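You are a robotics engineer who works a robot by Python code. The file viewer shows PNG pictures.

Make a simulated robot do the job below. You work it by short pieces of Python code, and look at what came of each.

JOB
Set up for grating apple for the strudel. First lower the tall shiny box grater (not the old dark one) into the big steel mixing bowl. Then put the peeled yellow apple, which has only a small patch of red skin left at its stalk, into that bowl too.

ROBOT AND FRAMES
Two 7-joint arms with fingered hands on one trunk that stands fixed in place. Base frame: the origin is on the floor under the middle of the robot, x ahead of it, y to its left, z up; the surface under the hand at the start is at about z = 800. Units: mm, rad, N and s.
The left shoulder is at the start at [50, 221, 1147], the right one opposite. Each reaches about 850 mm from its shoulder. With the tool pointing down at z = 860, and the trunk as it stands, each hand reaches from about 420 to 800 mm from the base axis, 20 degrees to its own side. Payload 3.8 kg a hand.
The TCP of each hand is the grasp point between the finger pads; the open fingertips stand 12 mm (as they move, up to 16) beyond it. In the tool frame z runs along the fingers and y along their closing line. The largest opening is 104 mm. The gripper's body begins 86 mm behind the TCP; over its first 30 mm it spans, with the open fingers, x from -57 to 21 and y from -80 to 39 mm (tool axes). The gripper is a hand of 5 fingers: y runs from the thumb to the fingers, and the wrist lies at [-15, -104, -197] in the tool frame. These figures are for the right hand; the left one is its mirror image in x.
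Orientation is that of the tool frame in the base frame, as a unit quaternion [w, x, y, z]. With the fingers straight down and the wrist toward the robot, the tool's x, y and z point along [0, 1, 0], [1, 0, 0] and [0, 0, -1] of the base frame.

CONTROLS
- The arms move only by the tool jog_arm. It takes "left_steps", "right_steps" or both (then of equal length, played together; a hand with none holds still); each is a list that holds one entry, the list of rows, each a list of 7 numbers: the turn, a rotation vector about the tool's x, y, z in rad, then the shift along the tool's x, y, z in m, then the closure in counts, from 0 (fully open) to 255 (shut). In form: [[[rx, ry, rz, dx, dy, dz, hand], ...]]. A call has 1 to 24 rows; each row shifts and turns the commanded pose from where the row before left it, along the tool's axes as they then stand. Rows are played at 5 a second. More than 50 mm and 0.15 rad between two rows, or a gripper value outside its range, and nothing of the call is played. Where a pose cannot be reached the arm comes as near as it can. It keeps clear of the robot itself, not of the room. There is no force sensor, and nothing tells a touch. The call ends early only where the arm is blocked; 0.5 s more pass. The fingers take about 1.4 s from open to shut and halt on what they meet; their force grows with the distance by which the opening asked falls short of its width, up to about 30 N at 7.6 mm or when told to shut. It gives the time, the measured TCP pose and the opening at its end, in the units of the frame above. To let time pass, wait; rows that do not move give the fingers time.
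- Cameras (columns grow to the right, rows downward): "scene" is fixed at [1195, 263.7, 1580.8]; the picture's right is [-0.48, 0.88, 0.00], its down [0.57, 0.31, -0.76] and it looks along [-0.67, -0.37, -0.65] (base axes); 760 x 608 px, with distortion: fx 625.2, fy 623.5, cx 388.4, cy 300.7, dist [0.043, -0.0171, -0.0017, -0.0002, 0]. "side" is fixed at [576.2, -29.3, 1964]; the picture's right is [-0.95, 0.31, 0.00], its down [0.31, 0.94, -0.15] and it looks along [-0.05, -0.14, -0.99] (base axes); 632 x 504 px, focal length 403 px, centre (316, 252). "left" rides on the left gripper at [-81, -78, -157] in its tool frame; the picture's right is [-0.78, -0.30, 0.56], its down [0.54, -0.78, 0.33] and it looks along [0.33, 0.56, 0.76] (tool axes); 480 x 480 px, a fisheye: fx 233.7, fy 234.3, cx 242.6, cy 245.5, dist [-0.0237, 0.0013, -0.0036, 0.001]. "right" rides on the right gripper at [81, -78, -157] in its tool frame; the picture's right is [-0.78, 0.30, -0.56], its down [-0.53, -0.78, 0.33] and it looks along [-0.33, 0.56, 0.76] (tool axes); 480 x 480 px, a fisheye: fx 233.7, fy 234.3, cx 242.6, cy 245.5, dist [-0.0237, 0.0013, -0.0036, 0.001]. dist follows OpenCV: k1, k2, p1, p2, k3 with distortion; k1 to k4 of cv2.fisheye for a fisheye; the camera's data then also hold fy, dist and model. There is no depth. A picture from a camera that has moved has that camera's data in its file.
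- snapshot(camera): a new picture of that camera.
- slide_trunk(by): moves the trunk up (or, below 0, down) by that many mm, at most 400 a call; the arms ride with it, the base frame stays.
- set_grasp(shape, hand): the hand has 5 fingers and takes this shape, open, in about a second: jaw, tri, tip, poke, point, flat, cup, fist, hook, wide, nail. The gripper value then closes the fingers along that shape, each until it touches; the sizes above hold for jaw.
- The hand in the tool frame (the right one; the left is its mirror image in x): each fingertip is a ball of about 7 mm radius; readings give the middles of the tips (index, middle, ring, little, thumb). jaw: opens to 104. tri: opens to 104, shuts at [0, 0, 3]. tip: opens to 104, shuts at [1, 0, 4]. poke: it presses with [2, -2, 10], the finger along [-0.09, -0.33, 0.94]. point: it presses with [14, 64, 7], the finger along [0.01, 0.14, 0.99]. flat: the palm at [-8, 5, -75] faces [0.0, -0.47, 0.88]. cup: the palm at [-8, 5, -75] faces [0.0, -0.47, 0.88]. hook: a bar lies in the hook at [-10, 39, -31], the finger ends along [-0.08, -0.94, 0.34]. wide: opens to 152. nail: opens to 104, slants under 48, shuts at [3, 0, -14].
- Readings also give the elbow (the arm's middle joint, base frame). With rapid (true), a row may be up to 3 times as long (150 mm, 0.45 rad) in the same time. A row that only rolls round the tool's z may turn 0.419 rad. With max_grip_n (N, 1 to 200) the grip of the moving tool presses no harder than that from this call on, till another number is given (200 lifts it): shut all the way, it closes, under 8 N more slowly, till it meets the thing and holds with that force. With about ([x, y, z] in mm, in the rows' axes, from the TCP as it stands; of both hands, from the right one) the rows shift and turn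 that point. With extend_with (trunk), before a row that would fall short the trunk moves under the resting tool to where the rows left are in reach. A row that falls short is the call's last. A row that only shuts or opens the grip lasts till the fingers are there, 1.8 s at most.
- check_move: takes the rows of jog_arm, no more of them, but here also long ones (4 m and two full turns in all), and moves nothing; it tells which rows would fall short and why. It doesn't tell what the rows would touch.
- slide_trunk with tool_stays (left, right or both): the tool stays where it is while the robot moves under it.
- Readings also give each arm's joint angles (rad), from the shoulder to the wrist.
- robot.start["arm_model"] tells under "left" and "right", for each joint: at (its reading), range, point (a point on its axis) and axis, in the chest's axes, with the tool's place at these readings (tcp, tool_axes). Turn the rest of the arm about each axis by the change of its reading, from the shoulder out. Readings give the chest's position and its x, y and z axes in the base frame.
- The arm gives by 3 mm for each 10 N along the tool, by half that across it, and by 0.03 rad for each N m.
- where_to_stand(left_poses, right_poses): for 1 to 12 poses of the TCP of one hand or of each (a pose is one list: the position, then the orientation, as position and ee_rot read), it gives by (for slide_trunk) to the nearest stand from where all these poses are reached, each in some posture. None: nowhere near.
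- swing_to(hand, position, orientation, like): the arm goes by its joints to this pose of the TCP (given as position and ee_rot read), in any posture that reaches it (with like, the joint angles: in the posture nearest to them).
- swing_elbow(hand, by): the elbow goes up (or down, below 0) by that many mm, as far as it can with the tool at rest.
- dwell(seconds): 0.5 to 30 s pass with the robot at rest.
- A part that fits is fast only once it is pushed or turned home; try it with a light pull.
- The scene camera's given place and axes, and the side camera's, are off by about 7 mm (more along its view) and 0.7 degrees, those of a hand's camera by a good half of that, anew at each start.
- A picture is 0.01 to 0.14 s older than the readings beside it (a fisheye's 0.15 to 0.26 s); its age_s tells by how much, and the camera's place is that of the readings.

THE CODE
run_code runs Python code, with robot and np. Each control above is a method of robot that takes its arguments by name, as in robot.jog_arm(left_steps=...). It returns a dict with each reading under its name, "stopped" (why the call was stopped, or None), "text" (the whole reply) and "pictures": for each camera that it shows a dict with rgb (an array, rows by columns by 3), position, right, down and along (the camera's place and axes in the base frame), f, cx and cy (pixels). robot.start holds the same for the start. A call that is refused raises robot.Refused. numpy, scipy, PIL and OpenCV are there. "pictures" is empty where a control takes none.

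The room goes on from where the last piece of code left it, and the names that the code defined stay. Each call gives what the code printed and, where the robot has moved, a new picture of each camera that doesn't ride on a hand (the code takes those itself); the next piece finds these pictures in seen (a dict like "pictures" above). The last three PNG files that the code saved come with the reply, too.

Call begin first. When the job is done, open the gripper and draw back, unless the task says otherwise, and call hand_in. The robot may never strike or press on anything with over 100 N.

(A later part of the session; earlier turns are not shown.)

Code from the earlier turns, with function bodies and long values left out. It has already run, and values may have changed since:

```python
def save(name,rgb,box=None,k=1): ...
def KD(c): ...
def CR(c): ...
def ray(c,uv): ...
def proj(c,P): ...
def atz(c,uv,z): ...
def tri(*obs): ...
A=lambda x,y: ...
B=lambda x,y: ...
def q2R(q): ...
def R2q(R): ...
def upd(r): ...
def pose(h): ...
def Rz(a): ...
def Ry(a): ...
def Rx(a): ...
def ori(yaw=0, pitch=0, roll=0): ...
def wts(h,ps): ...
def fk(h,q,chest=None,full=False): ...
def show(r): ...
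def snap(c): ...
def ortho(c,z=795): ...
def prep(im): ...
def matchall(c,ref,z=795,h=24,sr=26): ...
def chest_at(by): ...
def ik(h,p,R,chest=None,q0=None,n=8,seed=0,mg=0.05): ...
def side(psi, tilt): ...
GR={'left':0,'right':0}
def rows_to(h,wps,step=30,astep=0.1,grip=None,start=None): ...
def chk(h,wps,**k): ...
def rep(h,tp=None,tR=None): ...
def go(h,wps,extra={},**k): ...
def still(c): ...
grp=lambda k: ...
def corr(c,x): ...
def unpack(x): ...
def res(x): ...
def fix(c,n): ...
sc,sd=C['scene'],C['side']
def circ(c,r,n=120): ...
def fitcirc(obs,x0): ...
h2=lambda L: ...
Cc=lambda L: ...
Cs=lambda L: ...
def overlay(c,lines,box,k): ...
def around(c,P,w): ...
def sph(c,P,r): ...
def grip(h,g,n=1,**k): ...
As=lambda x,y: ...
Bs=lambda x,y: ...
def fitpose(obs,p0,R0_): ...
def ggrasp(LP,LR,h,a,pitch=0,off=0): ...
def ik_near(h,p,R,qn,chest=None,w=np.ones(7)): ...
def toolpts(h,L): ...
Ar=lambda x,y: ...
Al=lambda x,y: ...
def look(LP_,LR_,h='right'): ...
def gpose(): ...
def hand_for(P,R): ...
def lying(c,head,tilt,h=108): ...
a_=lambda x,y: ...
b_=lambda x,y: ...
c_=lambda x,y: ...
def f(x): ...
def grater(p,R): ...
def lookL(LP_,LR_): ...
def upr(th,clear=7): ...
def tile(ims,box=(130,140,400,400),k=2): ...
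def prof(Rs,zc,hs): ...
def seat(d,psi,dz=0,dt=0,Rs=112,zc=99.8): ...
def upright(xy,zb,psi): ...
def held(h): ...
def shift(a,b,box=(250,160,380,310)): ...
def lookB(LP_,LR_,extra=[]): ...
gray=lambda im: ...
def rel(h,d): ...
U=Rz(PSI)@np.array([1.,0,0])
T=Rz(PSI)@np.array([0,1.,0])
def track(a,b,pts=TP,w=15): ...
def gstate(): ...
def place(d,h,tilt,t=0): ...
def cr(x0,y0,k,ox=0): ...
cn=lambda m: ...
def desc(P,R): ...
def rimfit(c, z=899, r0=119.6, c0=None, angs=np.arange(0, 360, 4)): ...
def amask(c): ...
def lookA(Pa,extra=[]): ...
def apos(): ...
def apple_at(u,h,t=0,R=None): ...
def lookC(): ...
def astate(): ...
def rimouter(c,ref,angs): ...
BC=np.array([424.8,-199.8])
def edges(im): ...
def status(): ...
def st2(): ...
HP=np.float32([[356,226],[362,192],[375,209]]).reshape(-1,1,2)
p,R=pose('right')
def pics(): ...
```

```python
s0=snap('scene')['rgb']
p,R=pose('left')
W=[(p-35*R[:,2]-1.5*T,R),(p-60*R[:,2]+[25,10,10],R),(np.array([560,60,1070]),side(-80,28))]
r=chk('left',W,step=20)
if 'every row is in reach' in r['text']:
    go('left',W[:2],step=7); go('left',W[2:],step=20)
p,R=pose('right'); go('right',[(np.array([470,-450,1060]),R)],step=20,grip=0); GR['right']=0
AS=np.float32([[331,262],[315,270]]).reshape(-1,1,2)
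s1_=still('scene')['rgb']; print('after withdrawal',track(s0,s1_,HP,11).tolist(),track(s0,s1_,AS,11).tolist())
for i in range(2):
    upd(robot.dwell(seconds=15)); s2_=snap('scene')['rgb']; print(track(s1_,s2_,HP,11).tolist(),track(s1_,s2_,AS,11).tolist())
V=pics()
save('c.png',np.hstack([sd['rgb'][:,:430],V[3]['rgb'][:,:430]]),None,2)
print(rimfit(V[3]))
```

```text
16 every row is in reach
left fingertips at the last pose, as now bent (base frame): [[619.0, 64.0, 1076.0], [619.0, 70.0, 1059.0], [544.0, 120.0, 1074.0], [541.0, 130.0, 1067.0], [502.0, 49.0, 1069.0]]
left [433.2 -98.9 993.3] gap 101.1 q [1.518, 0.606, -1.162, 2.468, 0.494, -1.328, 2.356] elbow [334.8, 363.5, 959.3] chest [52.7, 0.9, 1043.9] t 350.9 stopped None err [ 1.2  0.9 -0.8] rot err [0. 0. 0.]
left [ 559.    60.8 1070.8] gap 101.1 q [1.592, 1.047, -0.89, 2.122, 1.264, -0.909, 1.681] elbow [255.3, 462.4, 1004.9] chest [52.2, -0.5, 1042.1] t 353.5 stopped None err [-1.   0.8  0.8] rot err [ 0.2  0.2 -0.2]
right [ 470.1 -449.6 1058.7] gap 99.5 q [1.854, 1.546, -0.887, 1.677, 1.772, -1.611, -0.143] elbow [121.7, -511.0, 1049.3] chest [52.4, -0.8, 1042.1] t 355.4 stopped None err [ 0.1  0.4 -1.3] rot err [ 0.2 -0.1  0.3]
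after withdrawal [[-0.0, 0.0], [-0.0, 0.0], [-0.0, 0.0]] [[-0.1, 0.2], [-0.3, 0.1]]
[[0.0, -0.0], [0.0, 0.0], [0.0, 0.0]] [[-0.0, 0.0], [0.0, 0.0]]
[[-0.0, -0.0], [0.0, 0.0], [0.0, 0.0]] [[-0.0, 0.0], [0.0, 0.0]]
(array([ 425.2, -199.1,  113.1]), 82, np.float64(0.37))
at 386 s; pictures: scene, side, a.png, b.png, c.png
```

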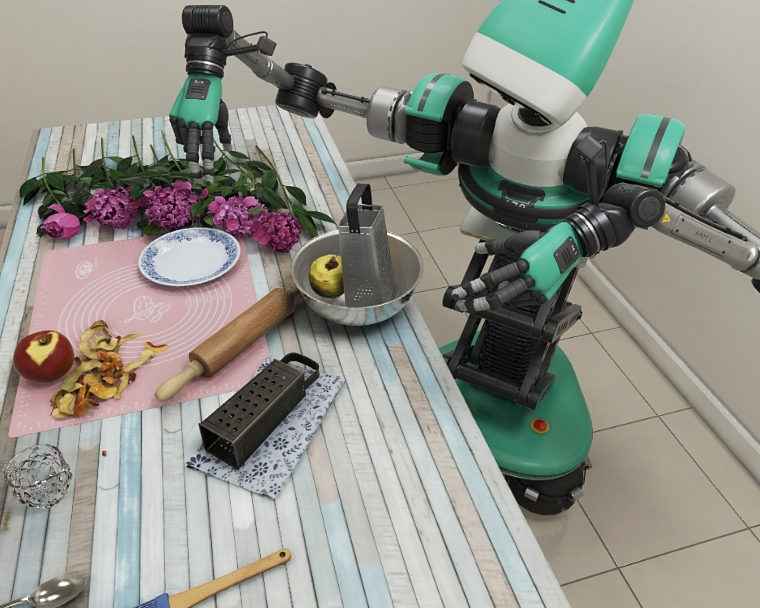

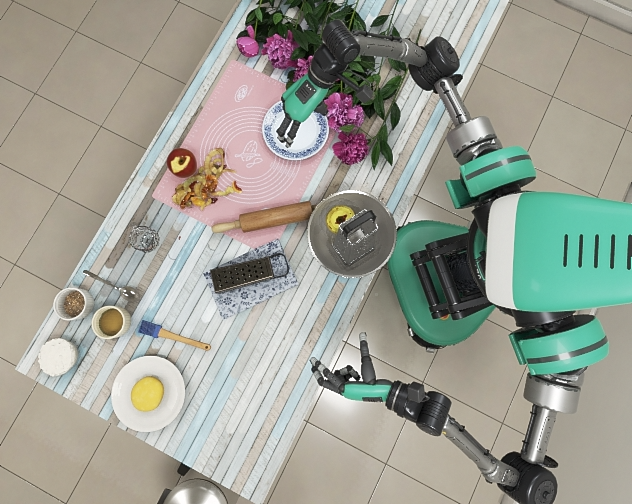

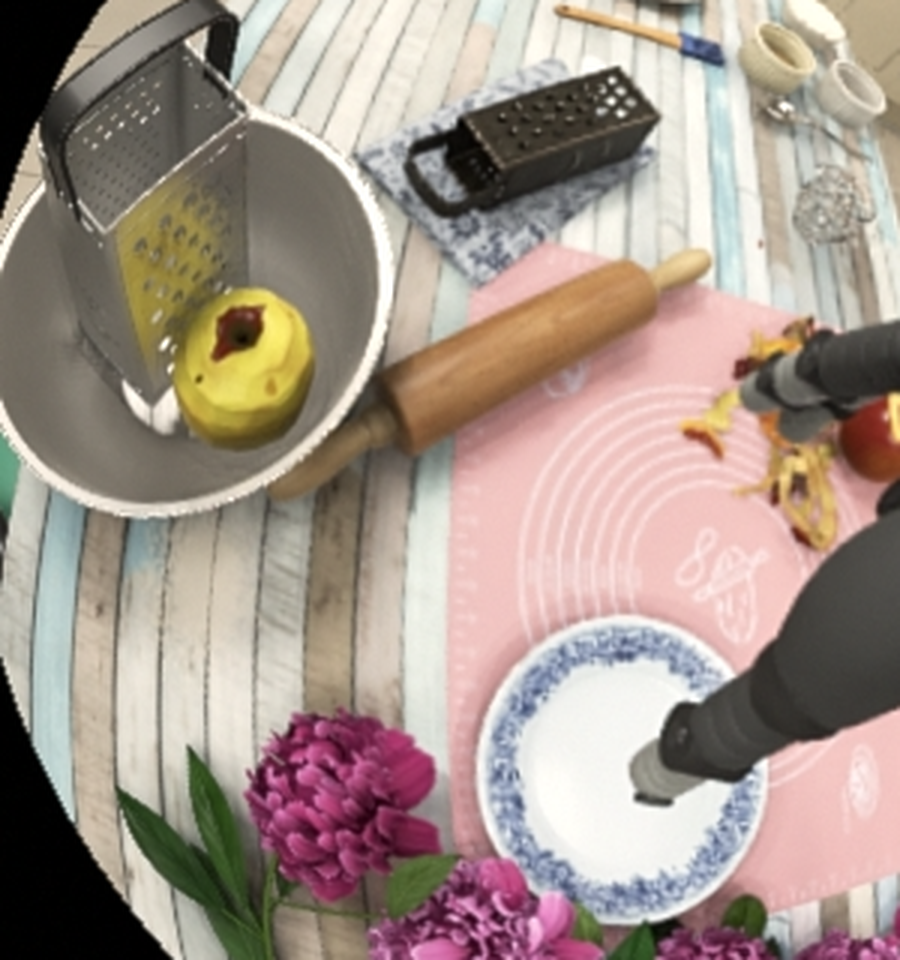

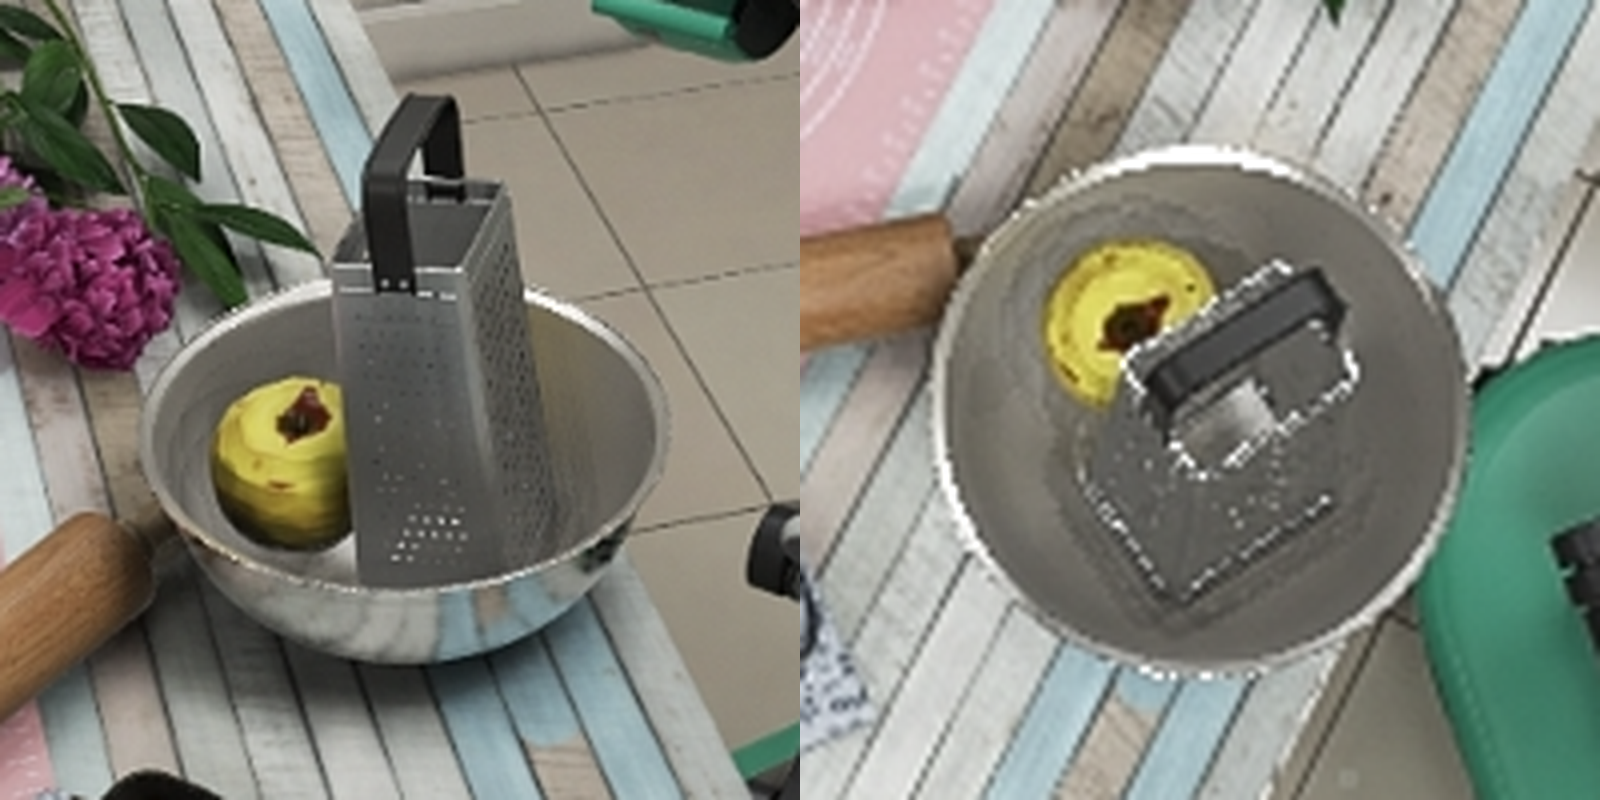

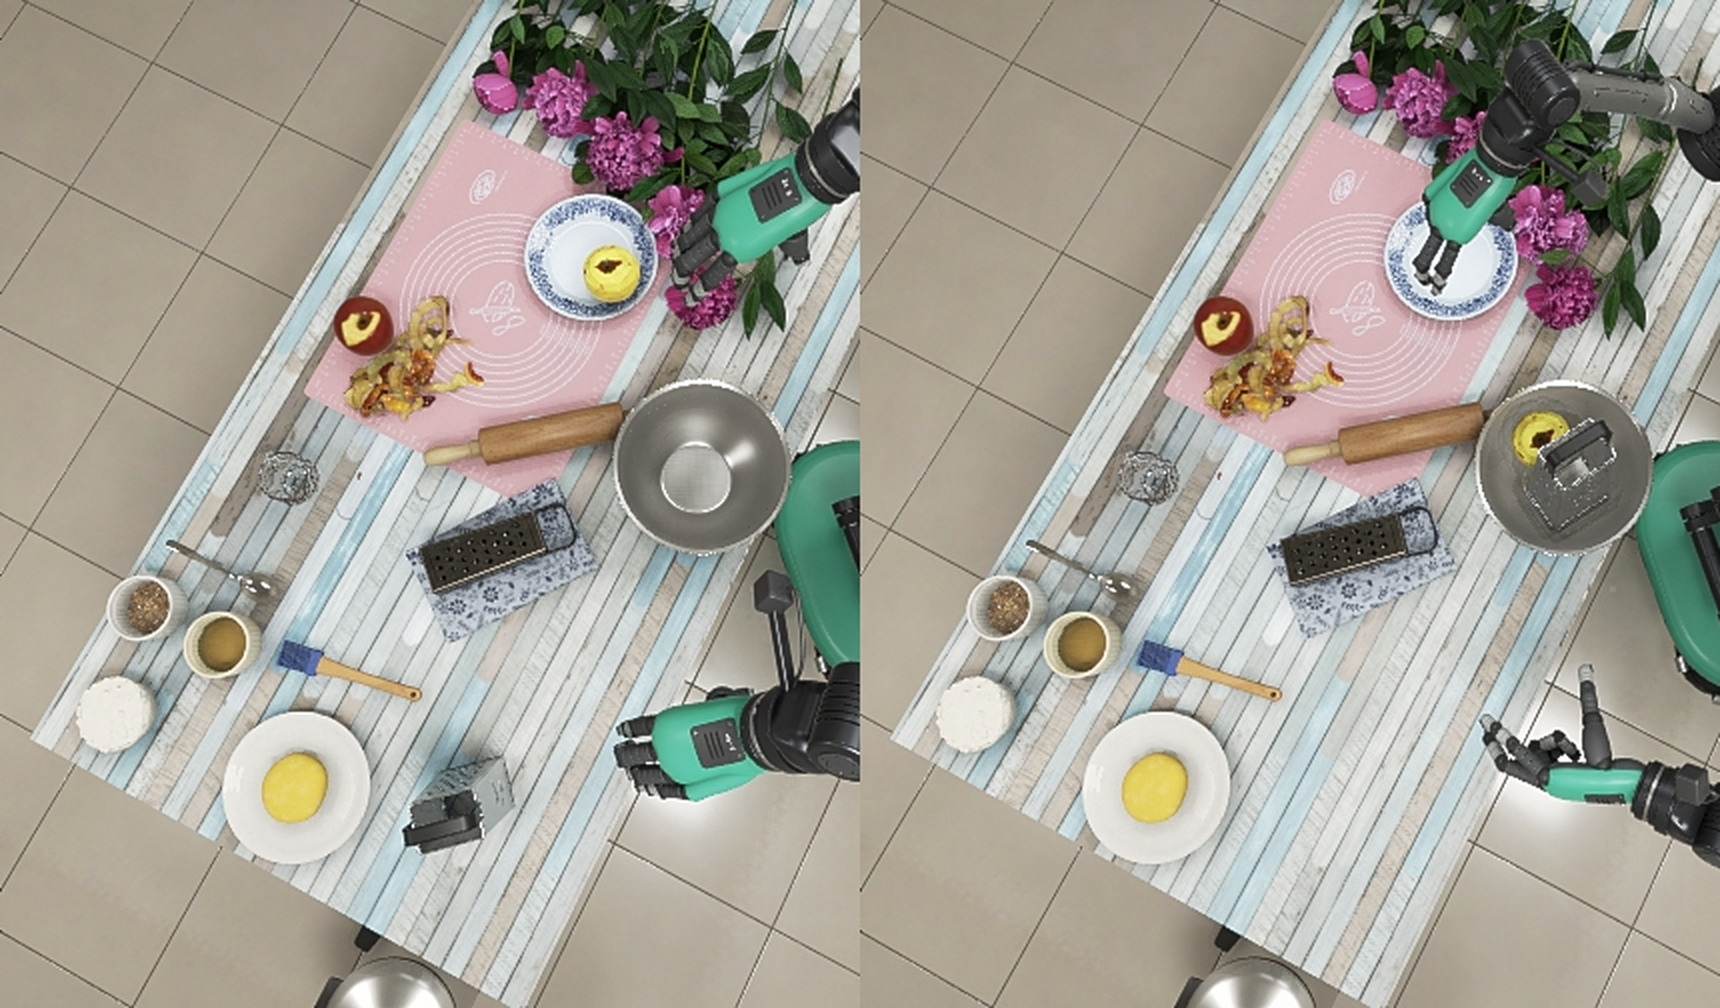

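Request:
hand_in()

```text
Handed in.
```

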